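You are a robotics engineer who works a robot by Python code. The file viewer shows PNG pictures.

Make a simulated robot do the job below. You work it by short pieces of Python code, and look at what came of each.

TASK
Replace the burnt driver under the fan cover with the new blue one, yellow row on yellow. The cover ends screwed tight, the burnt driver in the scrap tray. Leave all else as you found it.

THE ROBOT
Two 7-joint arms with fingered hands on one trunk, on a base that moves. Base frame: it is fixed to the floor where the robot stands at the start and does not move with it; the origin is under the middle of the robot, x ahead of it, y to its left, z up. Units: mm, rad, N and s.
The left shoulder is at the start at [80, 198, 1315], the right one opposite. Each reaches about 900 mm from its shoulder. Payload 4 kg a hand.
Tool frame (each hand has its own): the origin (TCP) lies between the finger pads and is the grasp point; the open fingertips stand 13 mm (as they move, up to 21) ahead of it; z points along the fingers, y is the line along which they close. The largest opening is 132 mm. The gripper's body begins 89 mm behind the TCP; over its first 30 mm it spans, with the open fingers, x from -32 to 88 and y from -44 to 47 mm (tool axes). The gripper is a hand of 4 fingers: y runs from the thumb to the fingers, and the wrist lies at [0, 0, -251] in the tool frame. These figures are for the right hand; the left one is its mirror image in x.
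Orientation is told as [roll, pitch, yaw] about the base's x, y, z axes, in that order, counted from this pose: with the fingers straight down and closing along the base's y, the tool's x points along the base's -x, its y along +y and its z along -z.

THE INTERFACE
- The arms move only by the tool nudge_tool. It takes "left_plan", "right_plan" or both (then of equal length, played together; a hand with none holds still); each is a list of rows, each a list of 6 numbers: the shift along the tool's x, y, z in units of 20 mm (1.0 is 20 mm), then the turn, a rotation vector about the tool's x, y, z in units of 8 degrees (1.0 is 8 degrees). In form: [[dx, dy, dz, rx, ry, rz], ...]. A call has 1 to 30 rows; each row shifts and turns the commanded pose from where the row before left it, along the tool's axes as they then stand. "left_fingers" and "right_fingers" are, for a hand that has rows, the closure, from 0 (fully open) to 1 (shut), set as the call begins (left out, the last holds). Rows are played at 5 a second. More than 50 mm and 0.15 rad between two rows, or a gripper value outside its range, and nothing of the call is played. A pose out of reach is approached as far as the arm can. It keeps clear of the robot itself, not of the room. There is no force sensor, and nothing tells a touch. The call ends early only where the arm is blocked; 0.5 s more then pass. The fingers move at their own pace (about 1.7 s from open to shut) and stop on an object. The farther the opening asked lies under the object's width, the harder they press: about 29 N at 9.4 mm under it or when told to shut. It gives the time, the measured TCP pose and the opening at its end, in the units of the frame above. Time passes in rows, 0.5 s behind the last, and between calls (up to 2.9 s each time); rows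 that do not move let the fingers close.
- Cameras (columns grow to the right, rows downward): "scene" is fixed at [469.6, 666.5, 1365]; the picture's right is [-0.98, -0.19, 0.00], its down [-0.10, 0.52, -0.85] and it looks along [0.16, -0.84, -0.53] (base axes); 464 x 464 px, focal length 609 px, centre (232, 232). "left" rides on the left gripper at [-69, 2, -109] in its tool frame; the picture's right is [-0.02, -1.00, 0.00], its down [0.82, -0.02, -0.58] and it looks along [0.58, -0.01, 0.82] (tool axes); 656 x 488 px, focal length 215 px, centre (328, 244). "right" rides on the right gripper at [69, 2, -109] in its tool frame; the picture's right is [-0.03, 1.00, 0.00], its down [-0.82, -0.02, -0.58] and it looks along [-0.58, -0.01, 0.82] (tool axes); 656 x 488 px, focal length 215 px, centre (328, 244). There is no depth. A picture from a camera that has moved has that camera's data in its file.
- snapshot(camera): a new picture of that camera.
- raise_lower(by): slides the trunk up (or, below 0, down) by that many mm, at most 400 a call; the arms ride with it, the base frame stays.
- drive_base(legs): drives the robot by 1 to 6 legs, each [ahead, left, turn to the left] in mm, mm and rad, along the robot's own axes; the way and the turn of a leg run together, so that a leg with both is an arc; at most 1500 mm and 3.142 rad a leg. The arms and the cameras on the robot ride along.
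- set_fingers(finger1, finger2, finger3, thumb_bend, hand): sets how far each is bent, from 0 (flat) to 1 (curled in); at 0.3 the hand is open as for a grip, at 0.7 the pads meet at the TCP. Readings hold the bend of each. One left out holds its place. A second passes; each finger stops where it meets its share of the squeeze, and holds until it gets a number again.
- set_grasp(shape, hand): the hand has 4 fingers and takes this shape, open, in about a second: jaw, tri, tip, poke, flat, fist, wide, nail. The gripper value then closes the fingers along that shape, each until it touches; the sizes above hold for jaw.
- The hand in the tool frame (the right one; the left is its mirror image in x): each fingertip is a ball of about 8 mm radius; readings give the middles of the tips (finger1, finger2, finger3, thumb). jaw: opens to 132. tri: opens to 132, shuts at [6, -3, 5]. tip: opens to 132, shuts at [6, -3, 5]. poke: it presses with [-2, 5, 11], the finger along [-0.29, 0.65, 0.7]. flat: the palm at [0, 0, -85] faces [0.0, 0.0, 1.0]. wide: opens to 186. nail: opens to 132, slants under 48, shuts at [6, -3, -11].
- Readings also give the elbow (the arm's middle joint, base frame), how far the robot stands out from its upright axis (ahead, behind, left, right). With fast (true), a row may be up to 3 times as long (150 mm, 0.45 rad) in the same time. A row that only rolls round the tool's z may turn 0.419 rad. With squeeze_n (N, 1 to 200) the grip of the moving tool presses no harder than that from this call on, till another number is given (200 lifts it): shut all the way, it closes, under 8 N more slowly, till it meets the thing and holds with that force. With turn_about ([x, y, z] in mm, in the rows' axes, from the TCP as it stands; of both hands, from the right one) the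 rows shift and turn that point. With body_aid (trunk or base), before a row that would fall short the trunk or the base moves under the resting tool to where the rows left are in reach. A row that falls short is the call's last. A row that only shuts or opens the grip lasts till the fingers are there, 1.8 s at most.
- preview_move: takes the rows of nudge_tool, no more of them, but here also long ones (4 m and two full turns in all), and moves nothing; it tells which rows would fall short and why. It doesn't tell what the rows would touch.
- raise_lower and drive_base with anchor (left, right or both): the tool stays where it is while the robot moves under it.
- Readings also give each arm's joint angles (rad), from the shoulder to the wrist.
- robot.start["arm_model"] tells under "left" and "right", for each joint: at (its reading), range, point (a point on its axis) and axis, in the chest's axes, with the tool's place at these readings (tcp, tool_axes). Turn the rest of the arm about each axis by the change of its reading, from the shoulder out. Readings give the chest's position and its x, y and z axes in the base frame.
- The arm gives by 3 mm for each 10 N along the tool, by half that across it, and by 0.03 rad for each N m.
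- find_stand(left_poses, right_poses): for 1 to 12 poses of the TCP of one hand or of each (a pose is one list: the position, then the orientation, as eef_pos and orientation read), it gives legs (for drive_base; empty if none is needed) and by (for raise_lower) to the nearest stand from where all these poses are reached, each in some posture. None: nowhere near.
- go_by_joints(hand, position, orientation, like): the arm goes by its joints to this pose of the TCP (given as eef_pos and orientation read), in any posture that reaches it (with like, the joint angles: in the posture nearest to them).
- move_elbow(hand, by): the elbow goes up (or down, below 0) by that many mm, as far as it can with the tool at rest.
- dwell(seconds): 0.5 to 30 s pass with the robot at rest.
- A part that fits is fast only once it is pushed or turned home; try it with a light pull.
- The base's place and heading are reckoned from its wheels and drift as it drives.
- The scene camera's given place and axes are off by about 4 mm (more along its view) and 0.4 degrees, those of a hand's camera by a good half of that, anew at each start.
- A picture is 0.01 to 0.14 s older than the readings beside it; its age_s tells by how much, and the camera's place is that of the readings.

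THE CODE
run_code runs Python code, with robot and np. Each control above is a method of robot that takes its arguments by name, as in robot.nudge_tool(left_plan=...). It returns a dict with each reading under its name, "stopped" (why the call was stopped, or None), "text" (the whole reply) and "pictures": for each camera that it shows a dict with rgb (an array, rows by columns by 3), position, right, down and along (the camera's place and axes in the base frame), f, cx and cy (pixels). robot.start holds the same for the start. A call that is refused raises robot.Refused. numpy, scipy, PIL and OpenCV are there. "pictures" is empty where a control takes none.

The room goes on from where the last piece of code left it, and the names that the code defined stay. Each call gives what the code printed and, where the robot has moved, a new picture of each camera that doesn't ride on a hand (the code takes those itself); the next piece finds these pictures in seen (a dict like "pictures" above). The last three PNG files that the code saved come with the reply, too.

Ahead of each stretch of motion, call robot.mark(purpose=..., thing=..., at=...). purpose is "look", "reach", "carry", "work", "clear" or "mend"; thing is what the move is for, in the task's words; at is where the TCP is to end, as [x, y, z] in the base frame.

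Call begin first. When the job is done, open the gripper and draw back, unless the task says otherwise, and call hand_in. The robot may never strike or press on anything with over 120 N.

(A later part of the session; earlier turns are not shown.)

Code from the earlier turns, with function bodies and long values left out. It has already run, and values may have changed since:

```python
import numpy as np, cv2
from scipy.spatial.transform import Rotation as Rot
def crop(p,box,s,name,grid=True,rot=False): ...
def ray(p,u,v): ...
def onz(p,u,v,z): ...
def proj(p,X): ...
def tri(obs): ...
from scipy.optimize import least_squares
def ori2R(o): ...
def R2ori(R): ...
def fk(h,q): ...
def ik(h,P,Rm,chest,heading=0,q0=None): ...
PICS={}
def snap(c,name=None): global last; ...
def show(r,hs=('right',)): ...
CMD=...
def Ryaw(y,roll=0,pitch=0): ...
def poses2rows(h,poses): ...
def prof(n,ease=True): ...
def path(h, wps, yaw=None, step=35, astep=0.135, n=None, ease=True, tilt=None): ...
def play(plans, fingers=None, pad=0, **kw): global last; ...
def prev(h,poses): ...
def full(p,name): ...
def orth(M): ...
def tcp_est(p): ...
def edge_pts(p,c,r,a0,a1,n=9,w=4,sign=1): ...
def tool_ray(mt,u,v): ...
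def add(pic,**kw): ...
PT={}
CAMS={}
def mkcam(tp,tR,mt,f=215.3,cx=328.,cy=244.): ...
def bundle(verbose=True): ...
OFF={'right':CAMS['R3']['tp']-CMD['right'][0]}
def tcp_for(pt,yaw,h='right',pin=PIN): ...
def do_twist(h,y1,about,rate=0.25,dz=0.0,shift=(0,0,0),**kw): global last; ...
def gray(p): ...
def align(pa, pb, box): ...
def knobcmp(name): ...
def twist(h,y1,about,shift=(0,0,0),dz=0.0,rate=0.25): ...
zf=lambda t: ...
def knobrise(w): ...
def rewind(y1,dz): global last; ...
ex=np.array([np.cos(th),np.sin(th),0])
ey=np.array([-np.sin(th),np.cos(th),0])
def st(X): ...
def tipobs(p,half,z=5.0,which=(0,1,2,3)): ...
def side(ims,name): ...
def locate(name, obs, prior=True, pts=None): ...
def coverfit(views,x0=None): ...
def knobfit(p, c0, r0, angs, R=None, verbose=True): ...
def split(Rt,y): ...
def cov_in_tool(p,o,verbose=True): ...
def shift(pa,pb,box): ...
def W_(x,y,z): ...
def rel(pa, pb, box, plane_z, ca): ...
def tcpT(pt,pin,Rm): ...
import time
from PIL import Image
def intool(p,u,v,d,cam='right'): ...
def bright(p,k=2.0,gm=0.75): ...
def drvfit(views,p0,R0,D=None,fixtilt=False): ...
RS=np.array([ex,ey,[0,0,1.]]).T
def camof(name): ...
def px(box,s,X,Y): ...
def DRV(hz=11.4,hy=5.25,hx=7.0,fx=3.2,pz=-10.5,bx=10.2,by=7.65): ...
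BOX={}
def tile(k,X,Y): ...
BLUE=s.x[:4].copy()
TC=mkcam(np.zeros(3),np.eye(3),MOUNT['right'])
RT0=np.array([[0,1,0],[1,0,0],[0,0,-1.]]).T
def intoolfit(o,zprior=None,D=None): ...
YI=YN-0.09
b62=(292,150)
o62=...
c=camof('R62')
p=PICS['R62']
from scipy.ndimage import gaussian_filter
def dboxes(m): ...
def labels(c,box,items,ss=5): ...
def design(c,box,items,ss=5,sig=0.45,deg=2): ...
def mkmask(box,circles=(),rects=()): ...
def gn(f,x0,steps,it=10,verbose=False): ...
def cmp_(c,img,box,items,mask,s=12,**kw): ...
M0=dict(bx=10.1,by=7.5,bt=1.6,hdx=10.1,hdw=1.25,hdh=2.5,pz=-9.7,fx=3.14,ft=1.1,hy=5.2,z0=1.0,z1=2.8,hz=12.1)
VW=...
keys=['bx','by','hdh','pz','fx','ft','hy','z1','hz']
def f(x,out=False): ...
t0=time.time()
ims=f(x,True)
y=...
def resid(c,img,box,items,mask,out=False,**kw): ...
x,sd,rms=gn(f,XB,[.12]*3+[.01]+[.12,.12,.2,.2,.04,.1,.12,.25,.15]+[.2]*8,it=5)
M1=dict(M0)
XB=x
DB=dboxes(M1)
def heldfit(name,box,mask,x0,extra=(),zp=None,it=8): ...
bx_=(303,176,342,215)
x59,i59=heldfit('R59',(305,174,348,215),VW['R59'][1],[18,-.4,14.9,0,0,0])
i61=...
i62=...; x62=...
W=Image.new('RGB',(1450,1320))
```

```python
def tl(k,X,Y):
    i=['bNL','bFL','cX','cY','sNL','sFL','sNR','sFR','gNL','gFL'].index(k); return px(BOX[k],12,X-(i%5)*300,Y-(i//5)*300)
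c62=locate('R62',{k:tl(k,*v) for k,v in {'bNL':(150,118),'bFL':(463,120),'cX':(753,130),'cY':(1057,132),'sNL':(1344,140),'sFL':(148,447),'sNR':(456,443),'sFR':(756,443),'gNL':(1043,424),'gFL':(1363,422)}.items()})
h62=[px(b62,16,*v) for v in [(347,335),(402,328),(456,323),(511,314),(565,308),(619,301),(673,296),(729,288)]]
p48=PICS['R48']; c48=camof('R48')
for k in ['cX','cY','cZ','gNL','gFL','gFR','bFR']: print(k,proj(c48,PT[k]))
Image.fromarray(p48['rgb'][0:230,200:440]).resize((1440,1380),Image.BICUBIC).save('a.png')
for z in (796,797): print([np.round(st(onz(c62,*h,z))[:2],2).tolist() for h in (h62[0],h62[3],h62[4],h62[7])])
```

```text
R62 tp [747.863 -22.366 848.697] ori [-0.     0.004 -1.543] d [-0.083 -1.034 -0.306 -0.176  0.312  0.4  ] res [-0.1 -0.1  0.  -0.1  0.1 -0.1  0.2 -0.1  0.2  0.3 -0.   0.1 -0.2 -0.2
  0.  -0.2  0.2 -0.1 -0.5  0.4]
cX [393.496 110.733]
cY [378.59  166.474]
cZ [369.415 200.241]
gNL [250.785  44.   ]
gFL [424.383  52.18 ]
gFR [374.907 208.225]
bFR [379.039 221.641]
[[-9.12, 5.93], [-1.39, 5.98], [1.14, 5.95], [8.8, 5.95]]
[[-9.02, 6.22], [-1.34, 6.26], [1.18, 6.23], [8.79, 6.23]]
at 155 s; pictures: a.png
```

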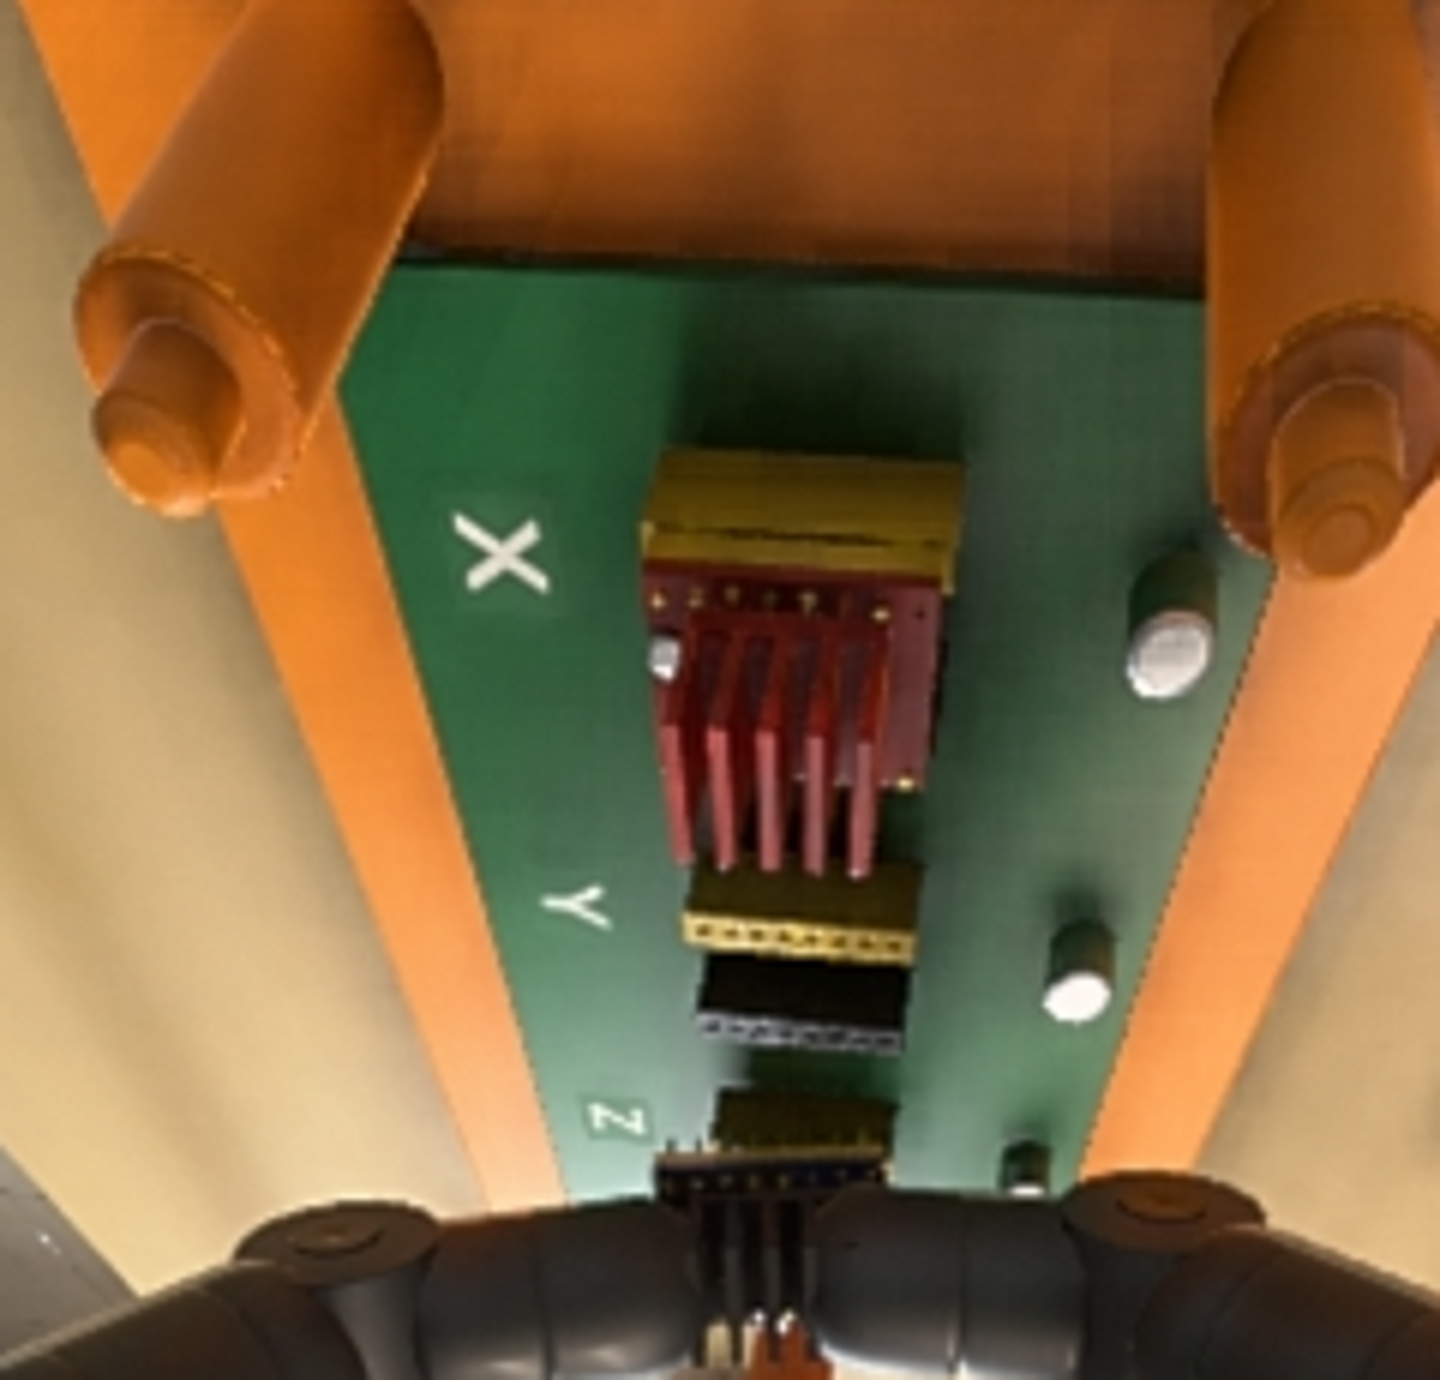

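```python
c48=locate('R48',{'cX':px((200,0),6,1168,658),'cY':px((200,0),6,1077,997),'cZ':px((200,0),6,1023,1197)})
b48=BOX['R48']
hy48=[px(b48,12,*v) for v in [(206,277),(261,281),(315,285),(369,290),(424,294),(479,299),(533,303),(587,307)]]
hk48=[px(b48,12,*v) for v in [(225,470),(274,474),(322,479),(372,484),(421,489),(471,492),(521,496),(572,498)]]
def f(x):
    R=Rot.from_rotvec([0,0,x[3]]).as_matrix()@RS; res=[]
    for i in range(8):
        X=(i-3.5)*2.54
        res+=[proj(c62,x[:3]+R@[X,6.35,0])-h62[i],proj(c48,x[:3]+R@[X,6.35,0])-hy48[i],proj(c48,x[:3]+R@[X,-6.35,0])-hk48[i]]
    return np.concatenate(res)
s=least_squares(f,np.r_[W_(0,0,796.5),0]); print(st(s.x[:3]),s.x[3],np.sqrt(np.mean(s.fun**2))); SOCK=s.x[:3].copy()
# X driver's pose for reference
def f(x,out=False):
    it=[(x[:3],RS,DB)]; box=(298,107,342,147); m=mkmask(box,circles=[(306.5,124.5,3)])
    return cmp_(c62,PICS['R62']['rgb'],box,it,m) if out else resid(c62,PICS['R62']['rgb'],box,it,m)
x,sd,rms=gn(f,W_(0,34,801),[.15,.15,.3]); print('X drv',st(x),sd,rms); f(x,True).save('a.png')
print('socket in tool',c62['tR'].T@(SOCK-c62['tp']))
Rw=c62['tR']@RT0@Rot.from_rotvec(x62[3:]).as_matrix(); print('driver rot vs station',Rot.from_matrix(RS.T@Rw).as_rotvec())
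print('pins',st(c62['tp']+c62['tR']@np.array([18.3,-2.75,24.3])), 'true-cmd',c62['tp']-CMD['right'][0])
```

```text
R48 tp [750.34  -24.202 832.56 ] ori [-0.171 -0.542 -1.363] d [-0.482 -0.29   0.314 -0.151  0.03  -0.649] res [ 0.1  0.1  0.1 -0.3 -0.3  0.3]
[ -0.077  -0.034 797.248] 0.0020532098199786213 0.1122004746614418
X drv [ -0.097  33.91  802.149] [0.013 0.026 0.11 ] 10.706954856746473
socket in tool [16.042 -0.517 51.516]
driver rot vs station [ 0.022  0.018 -0.062]
pins [ -2.097   2.311 824.473] true-cmd [-2.784  0.152  2.787]
at 155 s; pictures: a.png
```

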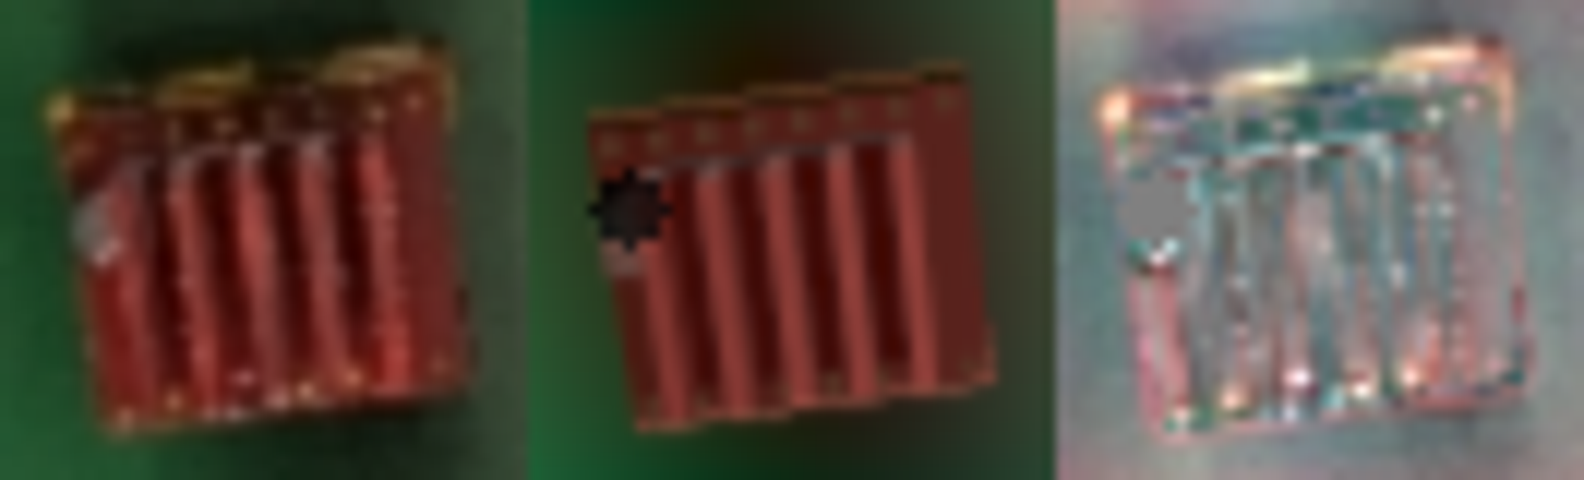

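```python
PINS=np.array([18.3,-2.75,24.3])
Rn=Rot.from_rotvec(RS@np.array([-0.025,-0.012,0.060])).as_matrix()@CMD['right'][1]
YI=YI+0.06; TI=split(Rn,YI); print(TI)
Rtrue=Rot.from_rotvec(RS@np.array([-0.025,-0.012,0.060])).as_matrix()@c62['tR']
OFF['right']=np.array([-1.8,-0.2,2.3])
H2=SOCK+np.array([0,0,3.0])-Rtrue@PINS-OFF['right']; print(H2)
robot.mark(purpose='carry',thing='new blue driver',at=[float(v) for v in H2-np.array([0,0,9.])])
r=play({'right':path('right',[H2+np.array([0,0,11.]),H2],yaw=YI,tilt=TI,n=5)})
p=snap('right','R63'); crop(bright(p,1.5),(292,150,362,220),16,'a.png'); print(p['tips'],r['right_bend'])
Image.fromarray(p['rgb']).resize((1312,976),Image.BICUBIC).save('r.png')
```

```text
[-0.013 -0.024 -0.   ]
[752.661 -23.461 822.645]
right rows 5 cmd [752.661 -23.461 822.645] yaw -1.48 err [-1.861 -0.839  2.655] [ 0.006 -0.002 -0.005] width 11.2
[[ 18.2  11.7   4.4]
 [-17.9  29.    5. ]
 [-18.2 -29.5   5.4]
 [ 18.4 -14.6   5.2]] [0.68, 0.57, 0.57, 0.65]
at 156 s; pictures: scene, a.png, r.png
```

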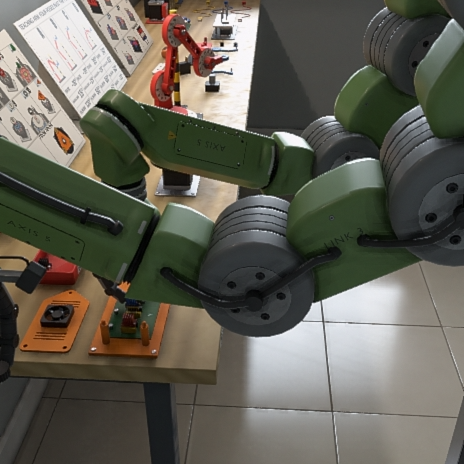

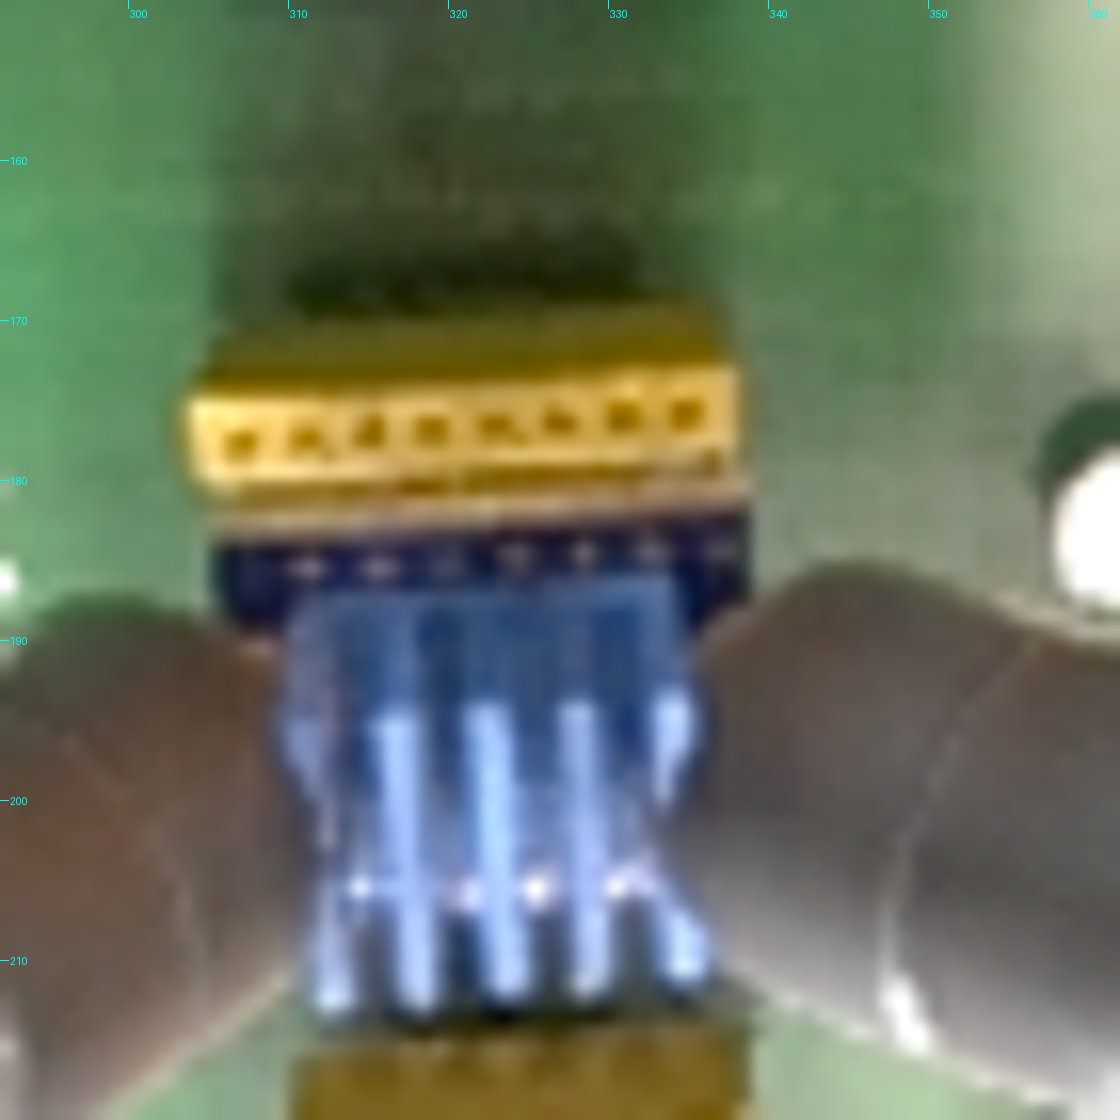

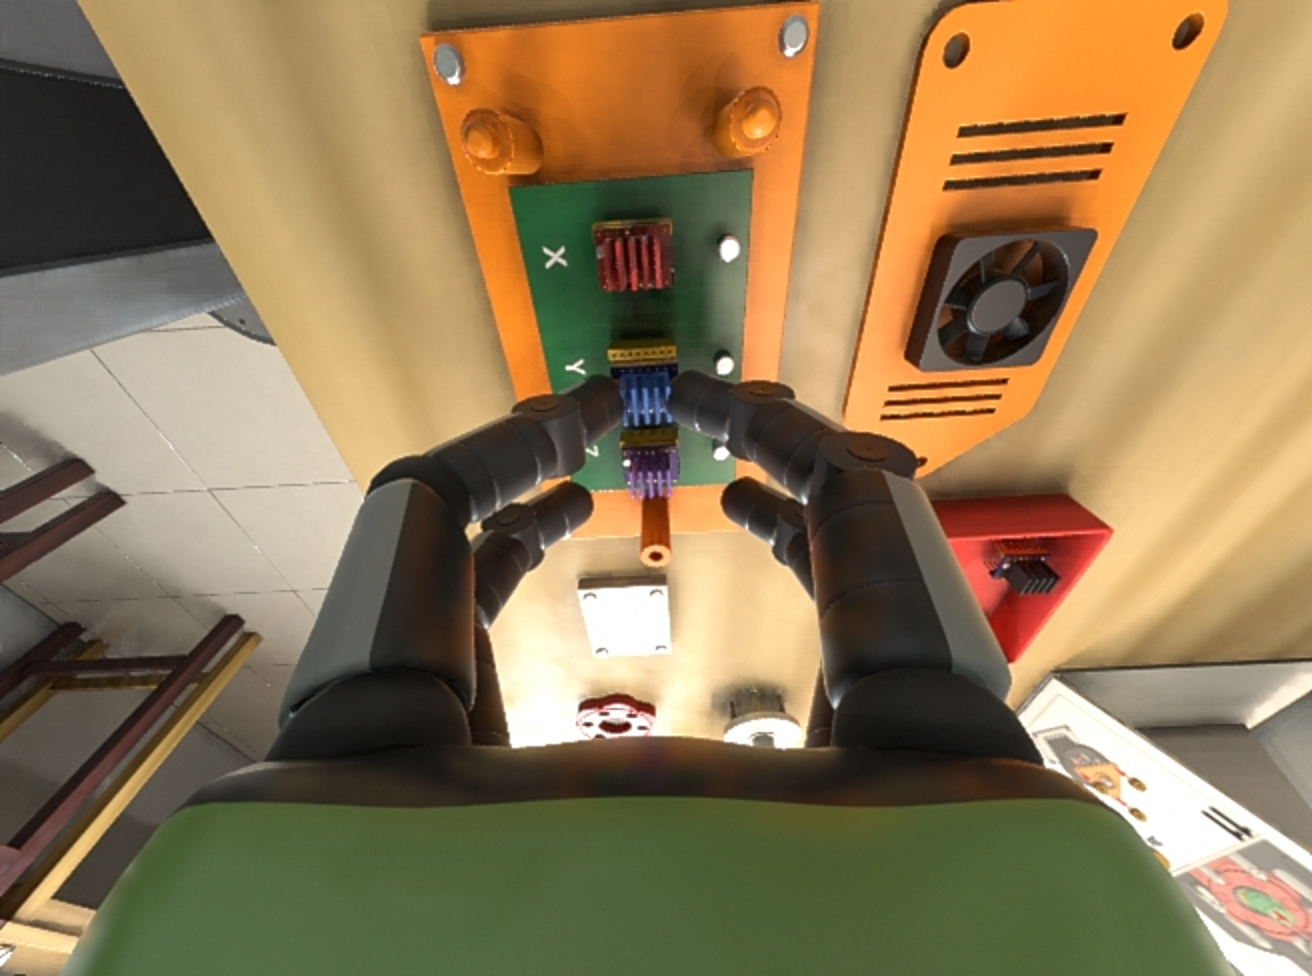

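```python
for i in range(8): PT['hy%d'%i]=SOCK+RS@np.array([(i-3.5)*2.54,6.35,0])
o={'hy%d'%i:px(b62,16,*v) for i,v in enumerate([(241,443),(305,438),(369,434),(432,430),(496,426),(559,422),(623,417),(686,412)])}
def blob(name,k,kind='bright',r=7):
    # centroid of a screw head / capacitor top near its predicted place
    p=PICS[name]; u,v=proj(camof(name),PT[k]); u0,v0=int(u)-r-6,int(v)-r-6; a=p['rgb'][v0:v0+2*r+13,u0:u0+2*r+13].astype(float)
    if kind=='bright': m=(a.min(-1)>190)
    else: m=((a[...,0]-a[...,2])<55)
    from scipy.ndimage import label,center_of_mass
    l,n=label(m); j=l[r+6,r+6]
    if j==0: return None
    cy,cx=center_of_mass(l==j); return (u0+cx+.5,v0+cy+.5)
for k,kd in [('bNL','grey'),('bFL','grey')]: 
    o[k]=blob('R63',k,kd); print(k,o[k],'R62 check',blob('R62',k,kd),proj(c62,PT[k]))
o['gNL']=(254.8,93.2); o['gFL']=(376.2,84.5)
c63=locate('R63',o)
print('pins',st(c63['tp']+c63['tR']@PINS),'true-cmd',c63['tp']-CMD['right'][0])
Rw=c63['tR']@RT0@Rot.from_rotvec(x62[3:]).as_matrix(); print('driver rot vs station',Rot.from_matrix(RS.T@Rw).as_rotvec())
def sboxes(w=1.75,hx=10.7):
    B=[('sy',(-hx,6.35-w,-9.5),(hx,6.35+w,0)),('sk',(-hx,-6.35-w,-9.5),(hx,-6.35+w,0))]
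    return B+[('dot2',((i-3.5)*2.54-.5,s*6.35-.5,0),((i-3.5)*2.54+.5,s*6.35+.5,0.02)) for i in range(8) for s in (1,-1)]
def socktool(c): return (c['tR'].T@(SOCK-c['tp']),c['tR'].T@RS,sboxes())
bx2=(300,170,342,215); mk2=mkmask(bx2,circles=[(297.5,201.5,15.3),(347.8,200,15.5),(308.5,192,2.5)],rects=[(309,214,350,220)])
x63,im=heldfit('R63',bx2,mk2,x62,extra=[socktool(c63)]); im.save('a.png')
```

```text
bNL (np.float64(224.4900497512438), np.float64(32.027363184079604)) R62 check (np.float64(242.37301587301587), np.float64(54.65079365079365)) [242.399  54.732]
bFL (np.float64(396.6741293532338), np.float64(17.83830845771144)) R62 check (np.float64(382.44615384615383), np.float64(32.00769230769231)) [382.617  31.888]
R63 tp [751.607 -23.945 824.864] ori [ 0.015 -0.017 -1.484] d [ 0.265  0.54  -0.242  0.299  0.389 -0.2  ] res [ 0.1 -0.1  0.1 -0.1  0.  -0.1  0.  -0.1 -0.  -0.1  0.  -0.1 -0.  -0.1
  0.  -0.  -0.1  0.   0.2  0.2 -0.5  0.3  0.1  0.1]
pins [  0.683  -0.336 800.214] true-cmd [-1.054 -0.484  2.219]
driver rot vs station [-0.     0.004 -0.003]
R63 x [18.389 -2.608 13.853  0.034  0.024  0.038] sd [0.065 0.028 0.164 0.004 0.003 0.002] rms 14.5 pins [18.719 -2.846 23.646]
at 156 s; pictures: a.png
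```

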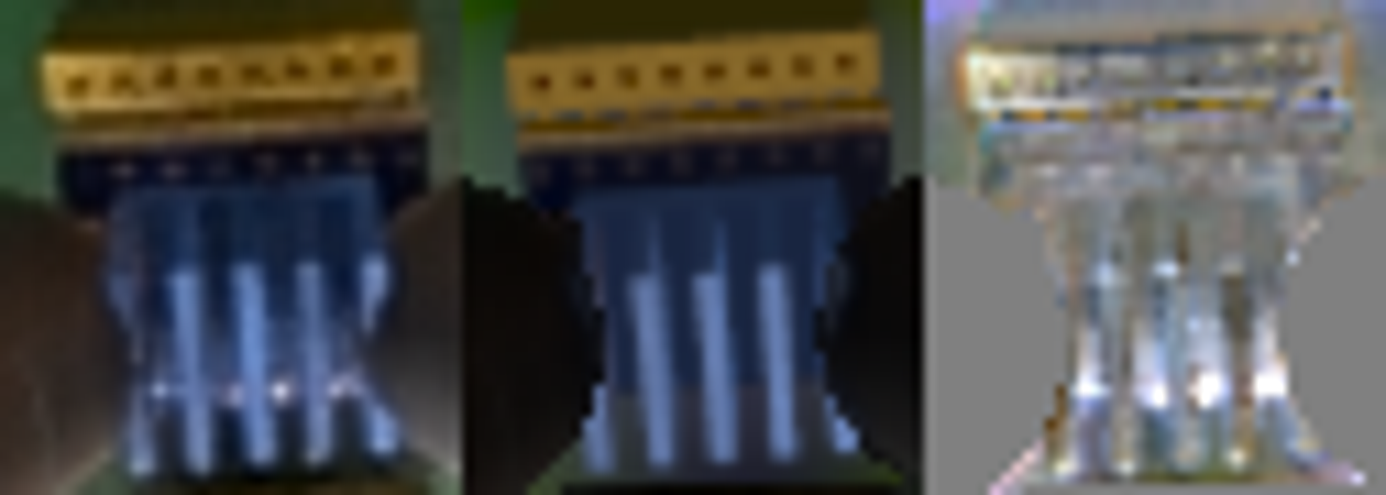

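```python
P0=CMD['right'][0]; d=-0.75*ex+0.2*ey
robot.mark(purpose='work',thing='new blue driver',at=[float(v) for v in P0+d-np.array([0,0,9.])])
Rc=CMD['right'][1]
r=play({'right':([(P0+d+np.array([0,0,-z]),Rc) for z in (1.0,2.5,4.0,5.2)],YI)})
p=snap('right','R64'); crop(bright(p,1.5),(292,150,362,220),16,'a.png'); print(p['tips'],r['right_bend'])
def loc_auto(name):
    o={k:blob(name,k,'grey') for k in ['bNL','bFL']}
    for k in ['cX','cY']:
        b=blob(name,k,'bright')
        if b is not None: o[k]=tuple(np.array(b)+CAPOFF[k])
    return locate(name,o)
CAPOFF={k:proj(c63,PT[k])-np.array(blob('R63',k,'bright')) for k in ['cX','cY']}; print(CAPOFF)
c64=loc_auto('R64')
x64,im=heldfit('R64',bx2,mk2,x63,extra=[socktool(c64)]); im.save('b.png')
def report(c,x):
    R=c['tR']@RT0@Rot.from_rotvec(x[3:]).as_matrix(); P=c['tp']+c['tR']@x[:3]
    print('PCB top',st(P),'pins',st(P+R@np.array([0,0,M1['pz']])),'rot',Rot.from_matrix(RS.T@R).as_rotvec(),'true-cmd',c['tp']-CMD['right'][0])
report(c63,x63); report(c64,x64)
```

```text
right rows 4 cmd [751.892 -23.353 817.445] yaw -1.48 err [-0.592 -0.647  3.355] [ 0.    -0.001 -0.004] width 11.0
[[ 18.2  11.7   4.4]
 [-17.9  29.    5. ]
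 [-18.2 -29.5   5.4]
 [ 18.4 -14.6   5.2]] [0.68, 0.57, 0.57, 0.65]
{'cX': array([-0.105, -0.743]), 'cY': array([ 0.09 , -0.511])}
R64 tp [751.122 -24.252 820.773] ori [ 0.017 -0.023 -1.484] d [ 0.131 -0.186 -0.723  0.016 -0.41  -0.144] res [ 0.1  0.1  0.2 -0.1 -0.2  0.  -0.1 -0.1]
R64 x [18.684 -2.632 13.275  0.06   0.041  0.039] sd [0.061 0.026 0.136 0.004 0.002 0.002] rms 12.4 pins [19.259 -3.04  23.051]
PCB top [  0.68   -0.066 810.659] pins [  0.592   0.098 800.859] rot [0.017 0.009 0.004] true-cmd [-0.285 -0.592  7.419]
PCB top [  0.158  -0.086 807.031] pins [ -0.074   0.273 797.239] rot [0.037 0.024 0.004] true-cmd [-0.77  -0.899  3.328]
at 158 s; pictures: scene, a.png, b.png
```

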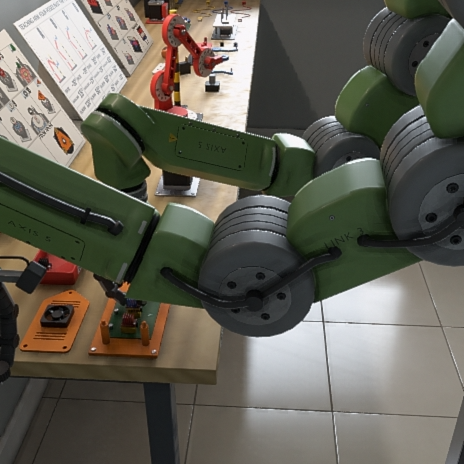

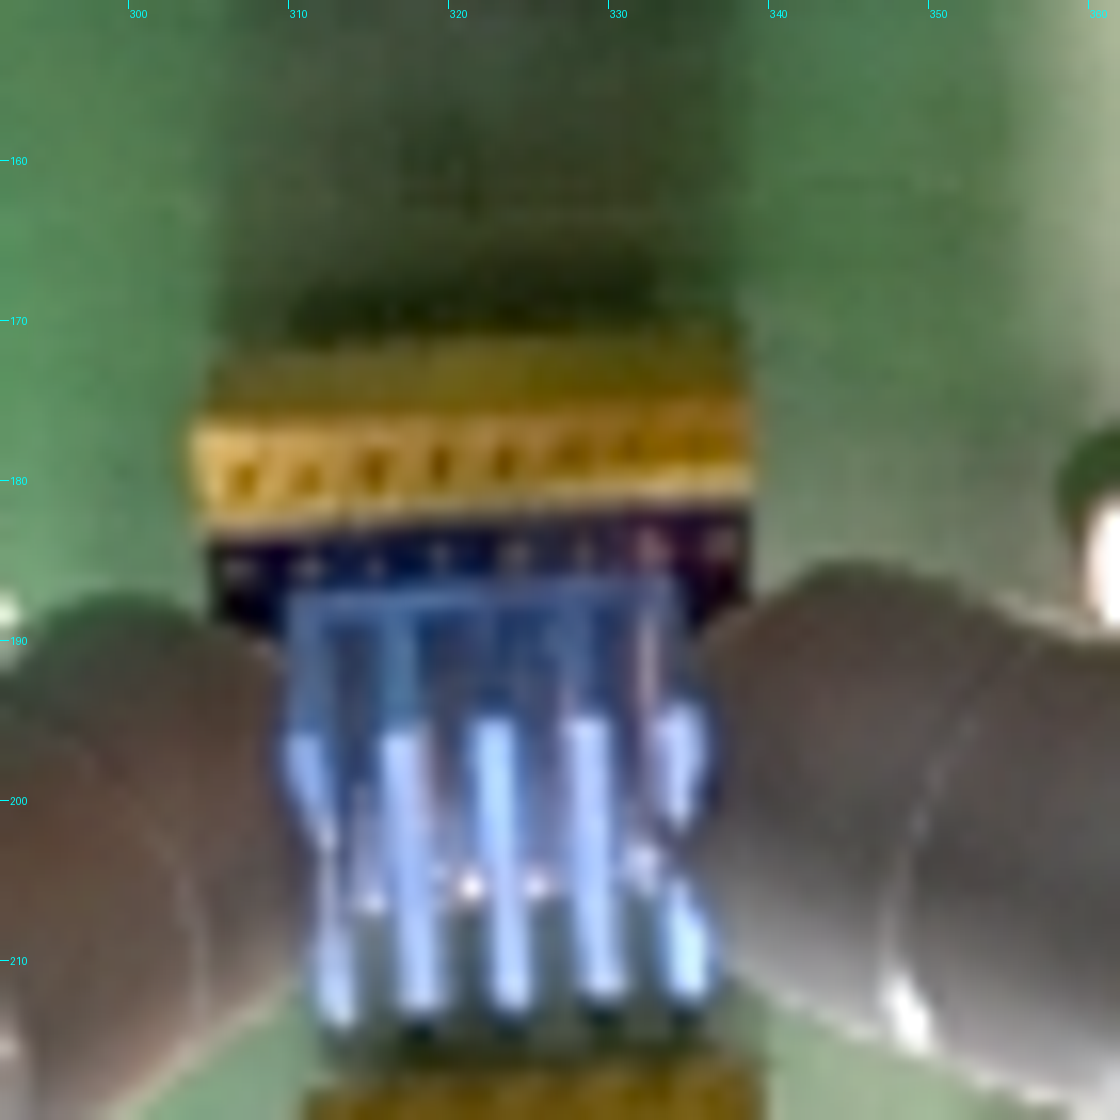

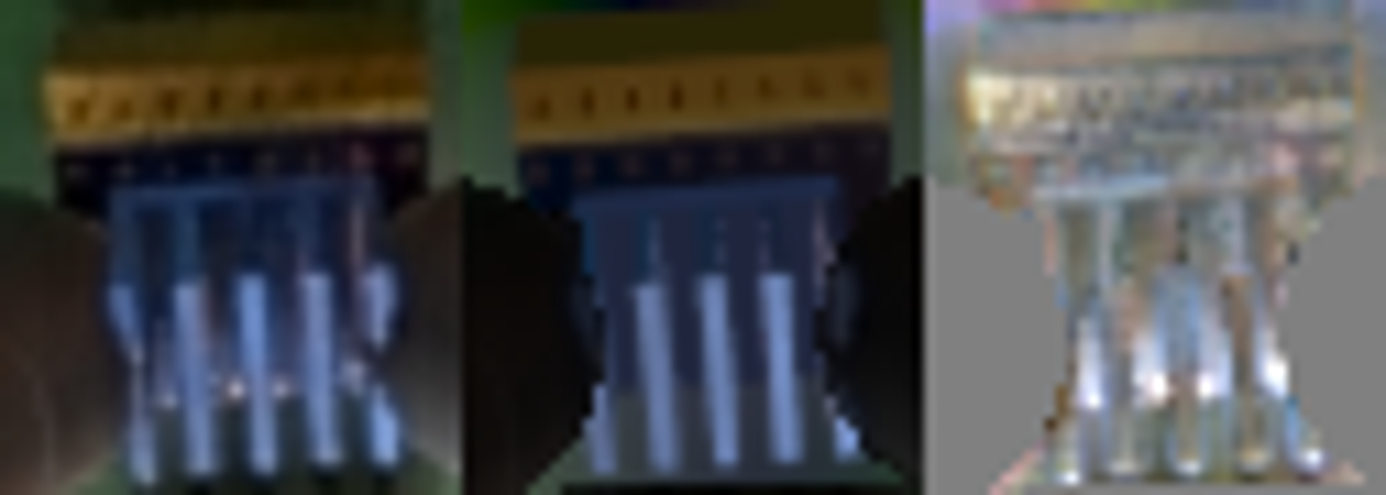

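```python
P0=CMD['right'][0]; Rc=CMD['right'][1]
robot.mark(purpose='work',thing='new blue driver',at=[float(v) for v in P0-np.array([0,0,7.])])
r=play({'right':([(P0+np.array([0,0,-z]),Rc) for z in (1.5,3.3,5.2,7.0)],YI)})
p=snap('right','R65'); crop(bright(p,1.5),(292,150,362,220),16,'a.png'); print(p['tips'],r['right_bend'])
c65=loc_auto('R65')
x65,im=heldfit('R65',bx2,mk2,x64,extra=[socktool(c65)],it=12); im.save('b.png'); report(c65,x65)
```

```text
right rows 4 cmd [751.892 -23.353 810.445] yaw -1.48 err [-1.792 -0.847  5.955] [ 0.003 -0.002 -0.003] width 12.1
[[ 17.5  11.8   5.2]
 [-17.9  29.    5. ]
 [-18.2 -29.5   5.4]
 [ 19.3 -15.3   7.1]] [0.68, 0.57, 0.57, 0.67]
Traceback (most recent call last):
  File "code104", line 5, in <module>
    c65=loc_auto('R65')
  File "code103", line 7, in loc_auto
    o={k:blob(name,k,'grey') for k in ['bNL','bFL']}
         ~~~~^^^^^^^^^^^^^^^
  File "code102", line 9, in blob
    l,n=label(m); j=l[r+6,r+6]
                    ~^^^^^^^^^
IndexError: index 13 is out of bounds for axis 0 with size 0
at 159 s; pictures: scene, a.png
```

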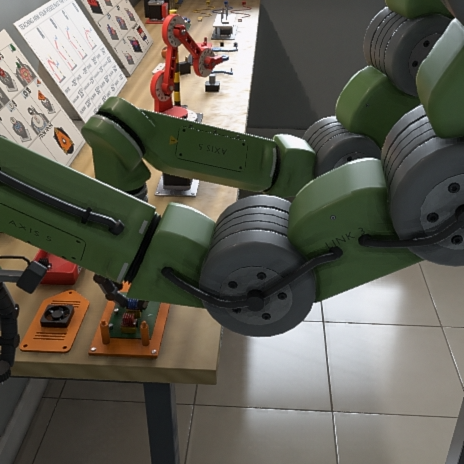

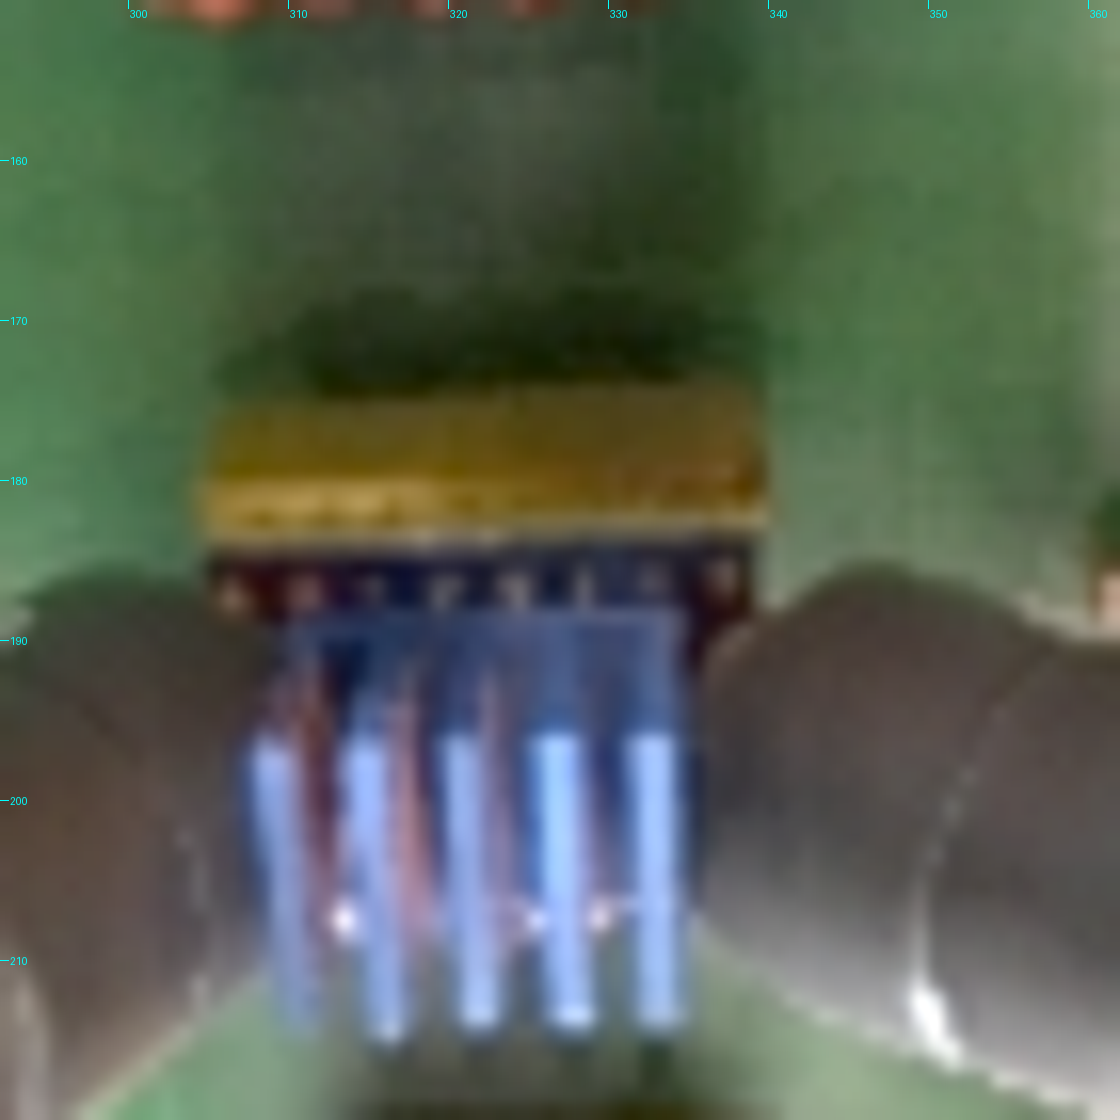

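```python
from scipy.ndimage import label,center_of_mass
def blob(name,k,kind='bright',r=7):
    p=PICS[name]; u,v=proj(camof(name),PT[k]); u0,v0=int(u)-r-6,int(v)-r-6
    im=np.pad(p['rgb'],((40,40),(40,40),(0,0)),constant_values=0).astype(float); 
    if not(-20<u0<660 and -20<v0<490): return None
    a=im[v0+40:v0+40+2*r+13,u0+40:u0+40+2*r+13]
    m=(a.min(-1)>190) if kind=='bright' else ((a[...,0]-a[...,2])<55)
    l,n=label(m); j=l[r+6,r+6]
    if j==0: return None
    q=l==j
    if q[0].any() or q[-1].any() or q[:,0].any() or q[:,-1].any(): return None
    cy,cx=center_of_mass(q); return (u0+cx+.5,v0+cy+.5)
def loc_auto(name):
    o={k:blob(name,k,'grey') for k in ['bNL','bFL']}; o={k:v for k,v in o.items() if v is not None}
    for k in ['cX','cY']:
        b=blob(name,k,'bright')
        if b is not None: o[k]=tuple(np.array(b)+CAPOFF[k])
    print(list(o)); return locate(name,o)
c65=loc_auto('R65')
bx3=(300,171,344,218); mk3=mkmask(bx3,circles=[(296,201,13.5),(349.5,200,15.5)],rects=[(290,186,308,193)])
x65,im=heldfit('R65',bx3,mk3,x64+np.array([0,-.3,-2,0,-.05,0]),extra=[socktool(c65)],it=14); im.save('b.png'); report(c65,x65)
Image.fromarray(PICS['R65']['rgb']).resize((1312,976),Image.BICUBIC).save('r.png')
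ps=snap('scene','S65'); pl_=snap('left','L65'); 
W=Image.new('RGB',(1500,800)); W.paste(crop(ps,(100,270,170,345),10,'a.png'),(0,0)); W.paste(crop(bright(pl_,1.5),(0,0,80,80),10,'a.png'),(700,0)); W.save('a.png')
```

```text
['bNL', 'bFL', 'cX']
R65 tp [750.671 -23.613 816.418] ori [ 0.016 -0.02  -1.483] d [-0.182  0.531 -0.066  0.126 -0.152  0.032] res [ 0.   0.   0.1 -0.  -0.2 -0.1]
R65 x [18.288 -2.739 11.007  0.007 -0.039  0.03 ] sd [0.076 0.036 0.152 0.006 0.003 0.002] rms 11.2 pins [18.366 -2.362 20.801]
PCB top [ -0.401   0.3   805.011] pins [  0.13    0.169 795.224] rot [-0.013 -0.054 -0.002] true-cmd [-1.222 -0.26   5.972]
at 159 s; pictures: b.png, r.png, a.png
```

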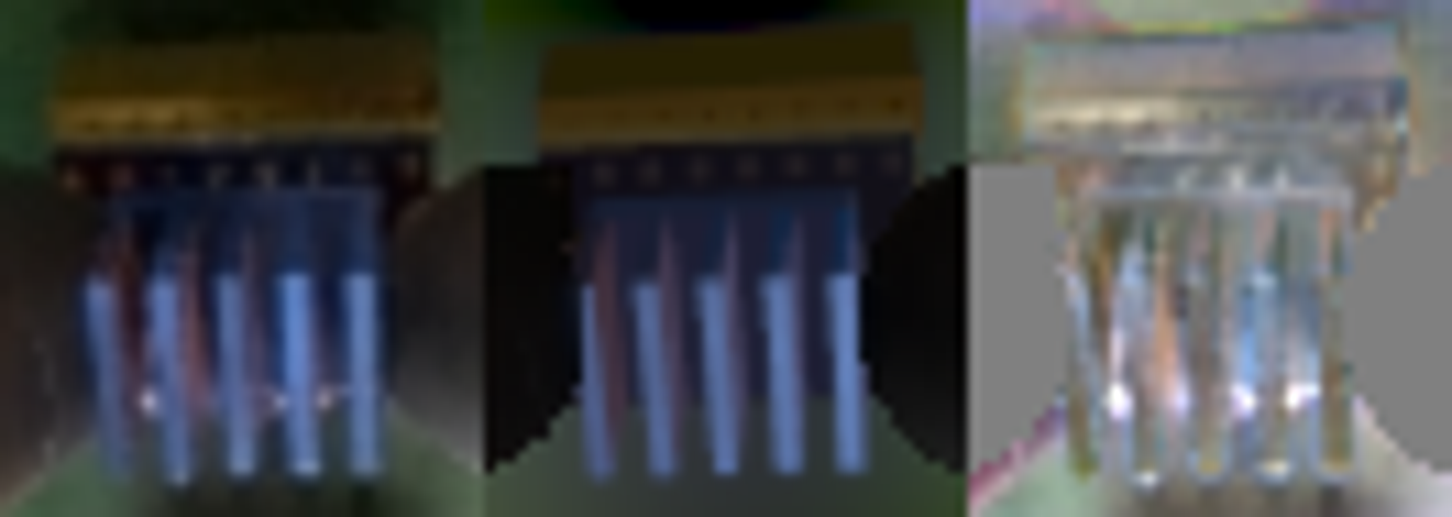

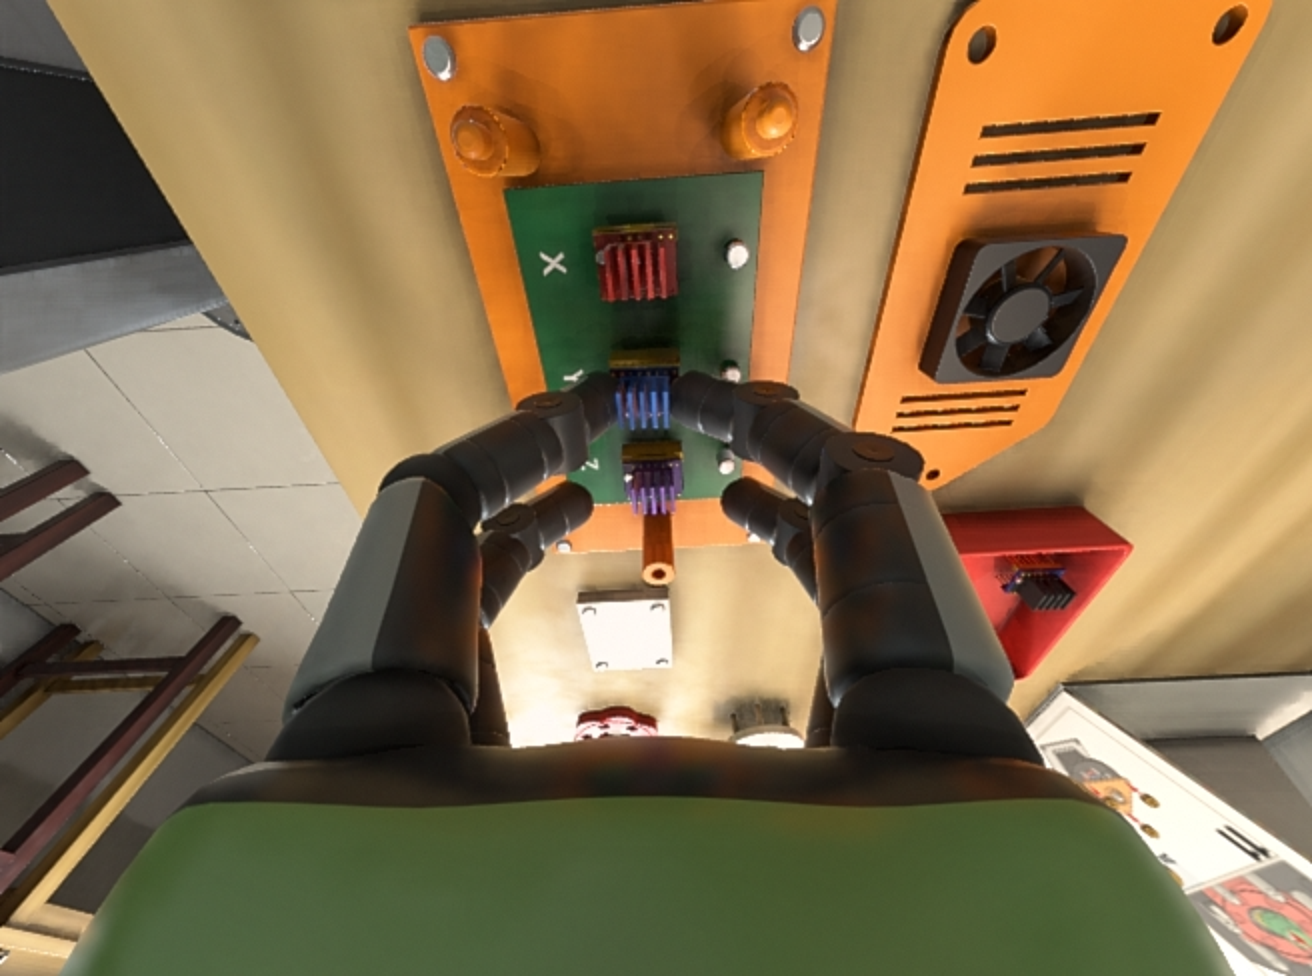

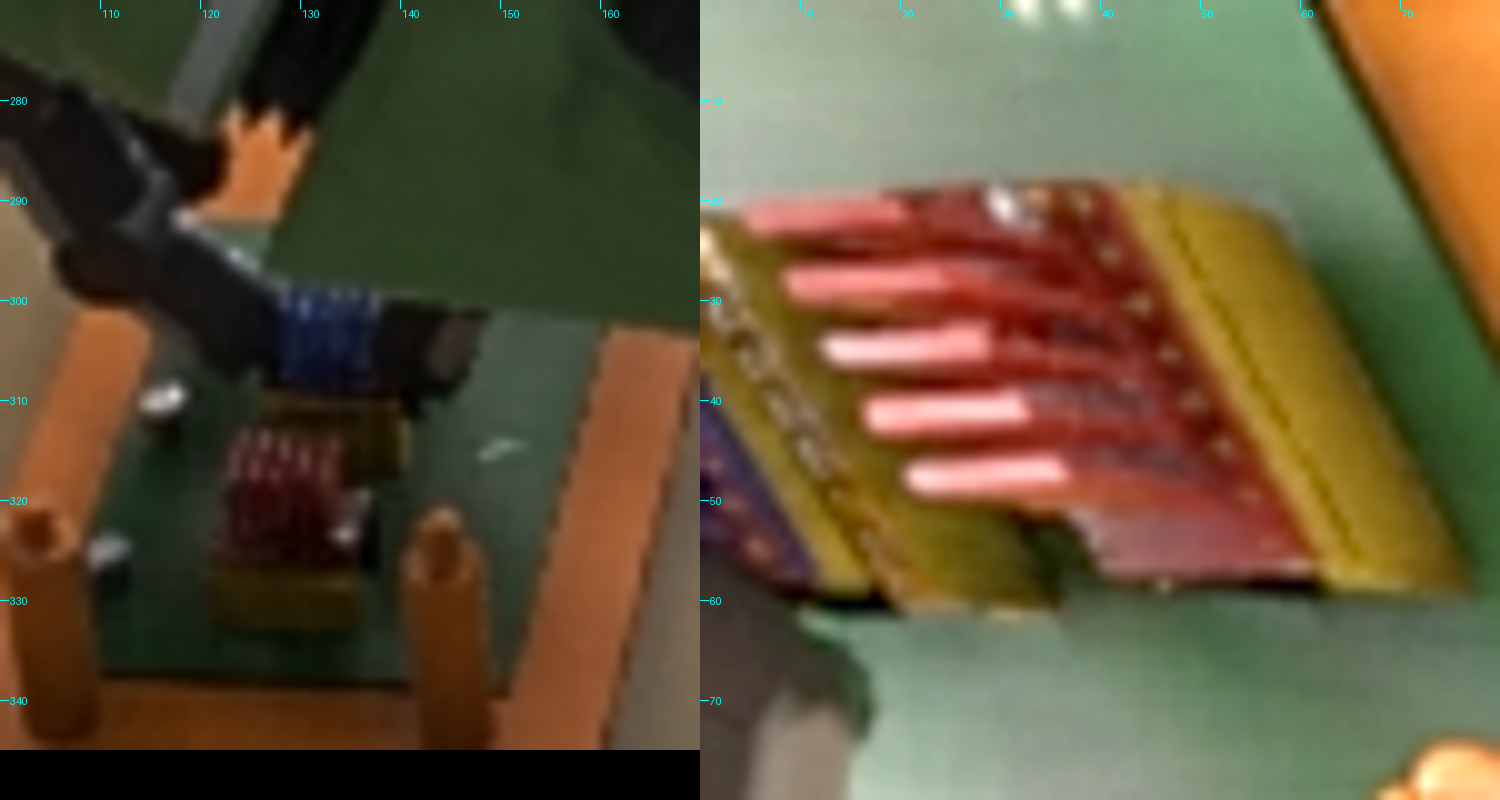

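```python
P0=CMD['right'][0]; Rc=CMD['right'][1]
robot.mark(purpose='work',thing='new blue driver',at=[float(v) for v in P0-np.array([0,0,7.])])
r=play({'right':([(P0+0.3*ex*z/7+np.array([0,0,-z]),Rc) for z in (1.8,3.6,5.4,7.0)],YI)})
p=snap('right','R66'); pl_=snap('left','L66'); print(p['tips'],r['right_bend'])
W=Image.new('RGB',(1500,800)); W.paste(crop(bright(p,1.5),(292,150,362,225),10,'a.png'),(0,0)); W.paste(crop(bright(pl_,1.5),(0,0,80,80),10,'a.png'),(700,0)); W.save('a.png')
c66=loc_auto('R66')
x66,im=heldfit('R66',bx3,mk3,x65+np.array([0,0,-.5,0,0,0]),extra=[socktool(c66)],it=14); im.save('b.png'); report(c66,x66)
```

```text
right rows 4 cmd [752.19  -23.317 803.445] yaw -1.48 err [-2.29   0.417  5.855] [ 0.01   0.002 -0.002] width 14.0
[[ 18.2  13.1   6.6]
 [-17.9  29.    5. ]
 [-18.2 -29.5   5.4]
 [ 16.3 -16.    4.2]] [0.66, 0.57, 0.57, 0.63]
['bNL', 'bFL', 'cX']
R66 tp [750.55  -22.814 809.056] ori [ 0.013 -0.015 -1.481] d [ 0.231  0.271 -0.    -0.065  0.256 -0.48 ] res [-0.1 -0.   0.1  0.2  0.1 -0.2]
R66 x [18.774 -2.521 10.98   0.252 -0.025  0.032] sd [0.08  0.04  0.186 0.006 0.004 0.003] rms 11.7 pins [21.217 -2.319 20.47 ]
PCB top [ -0.252   1.641 797.768] pins [  0.142   3.932 788.246] rot [ 0.236 -0.041  0.002] true-cmd [-1.641  0.503  5.611]
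at 160 s; pictures: scene, a.png, b.png
```

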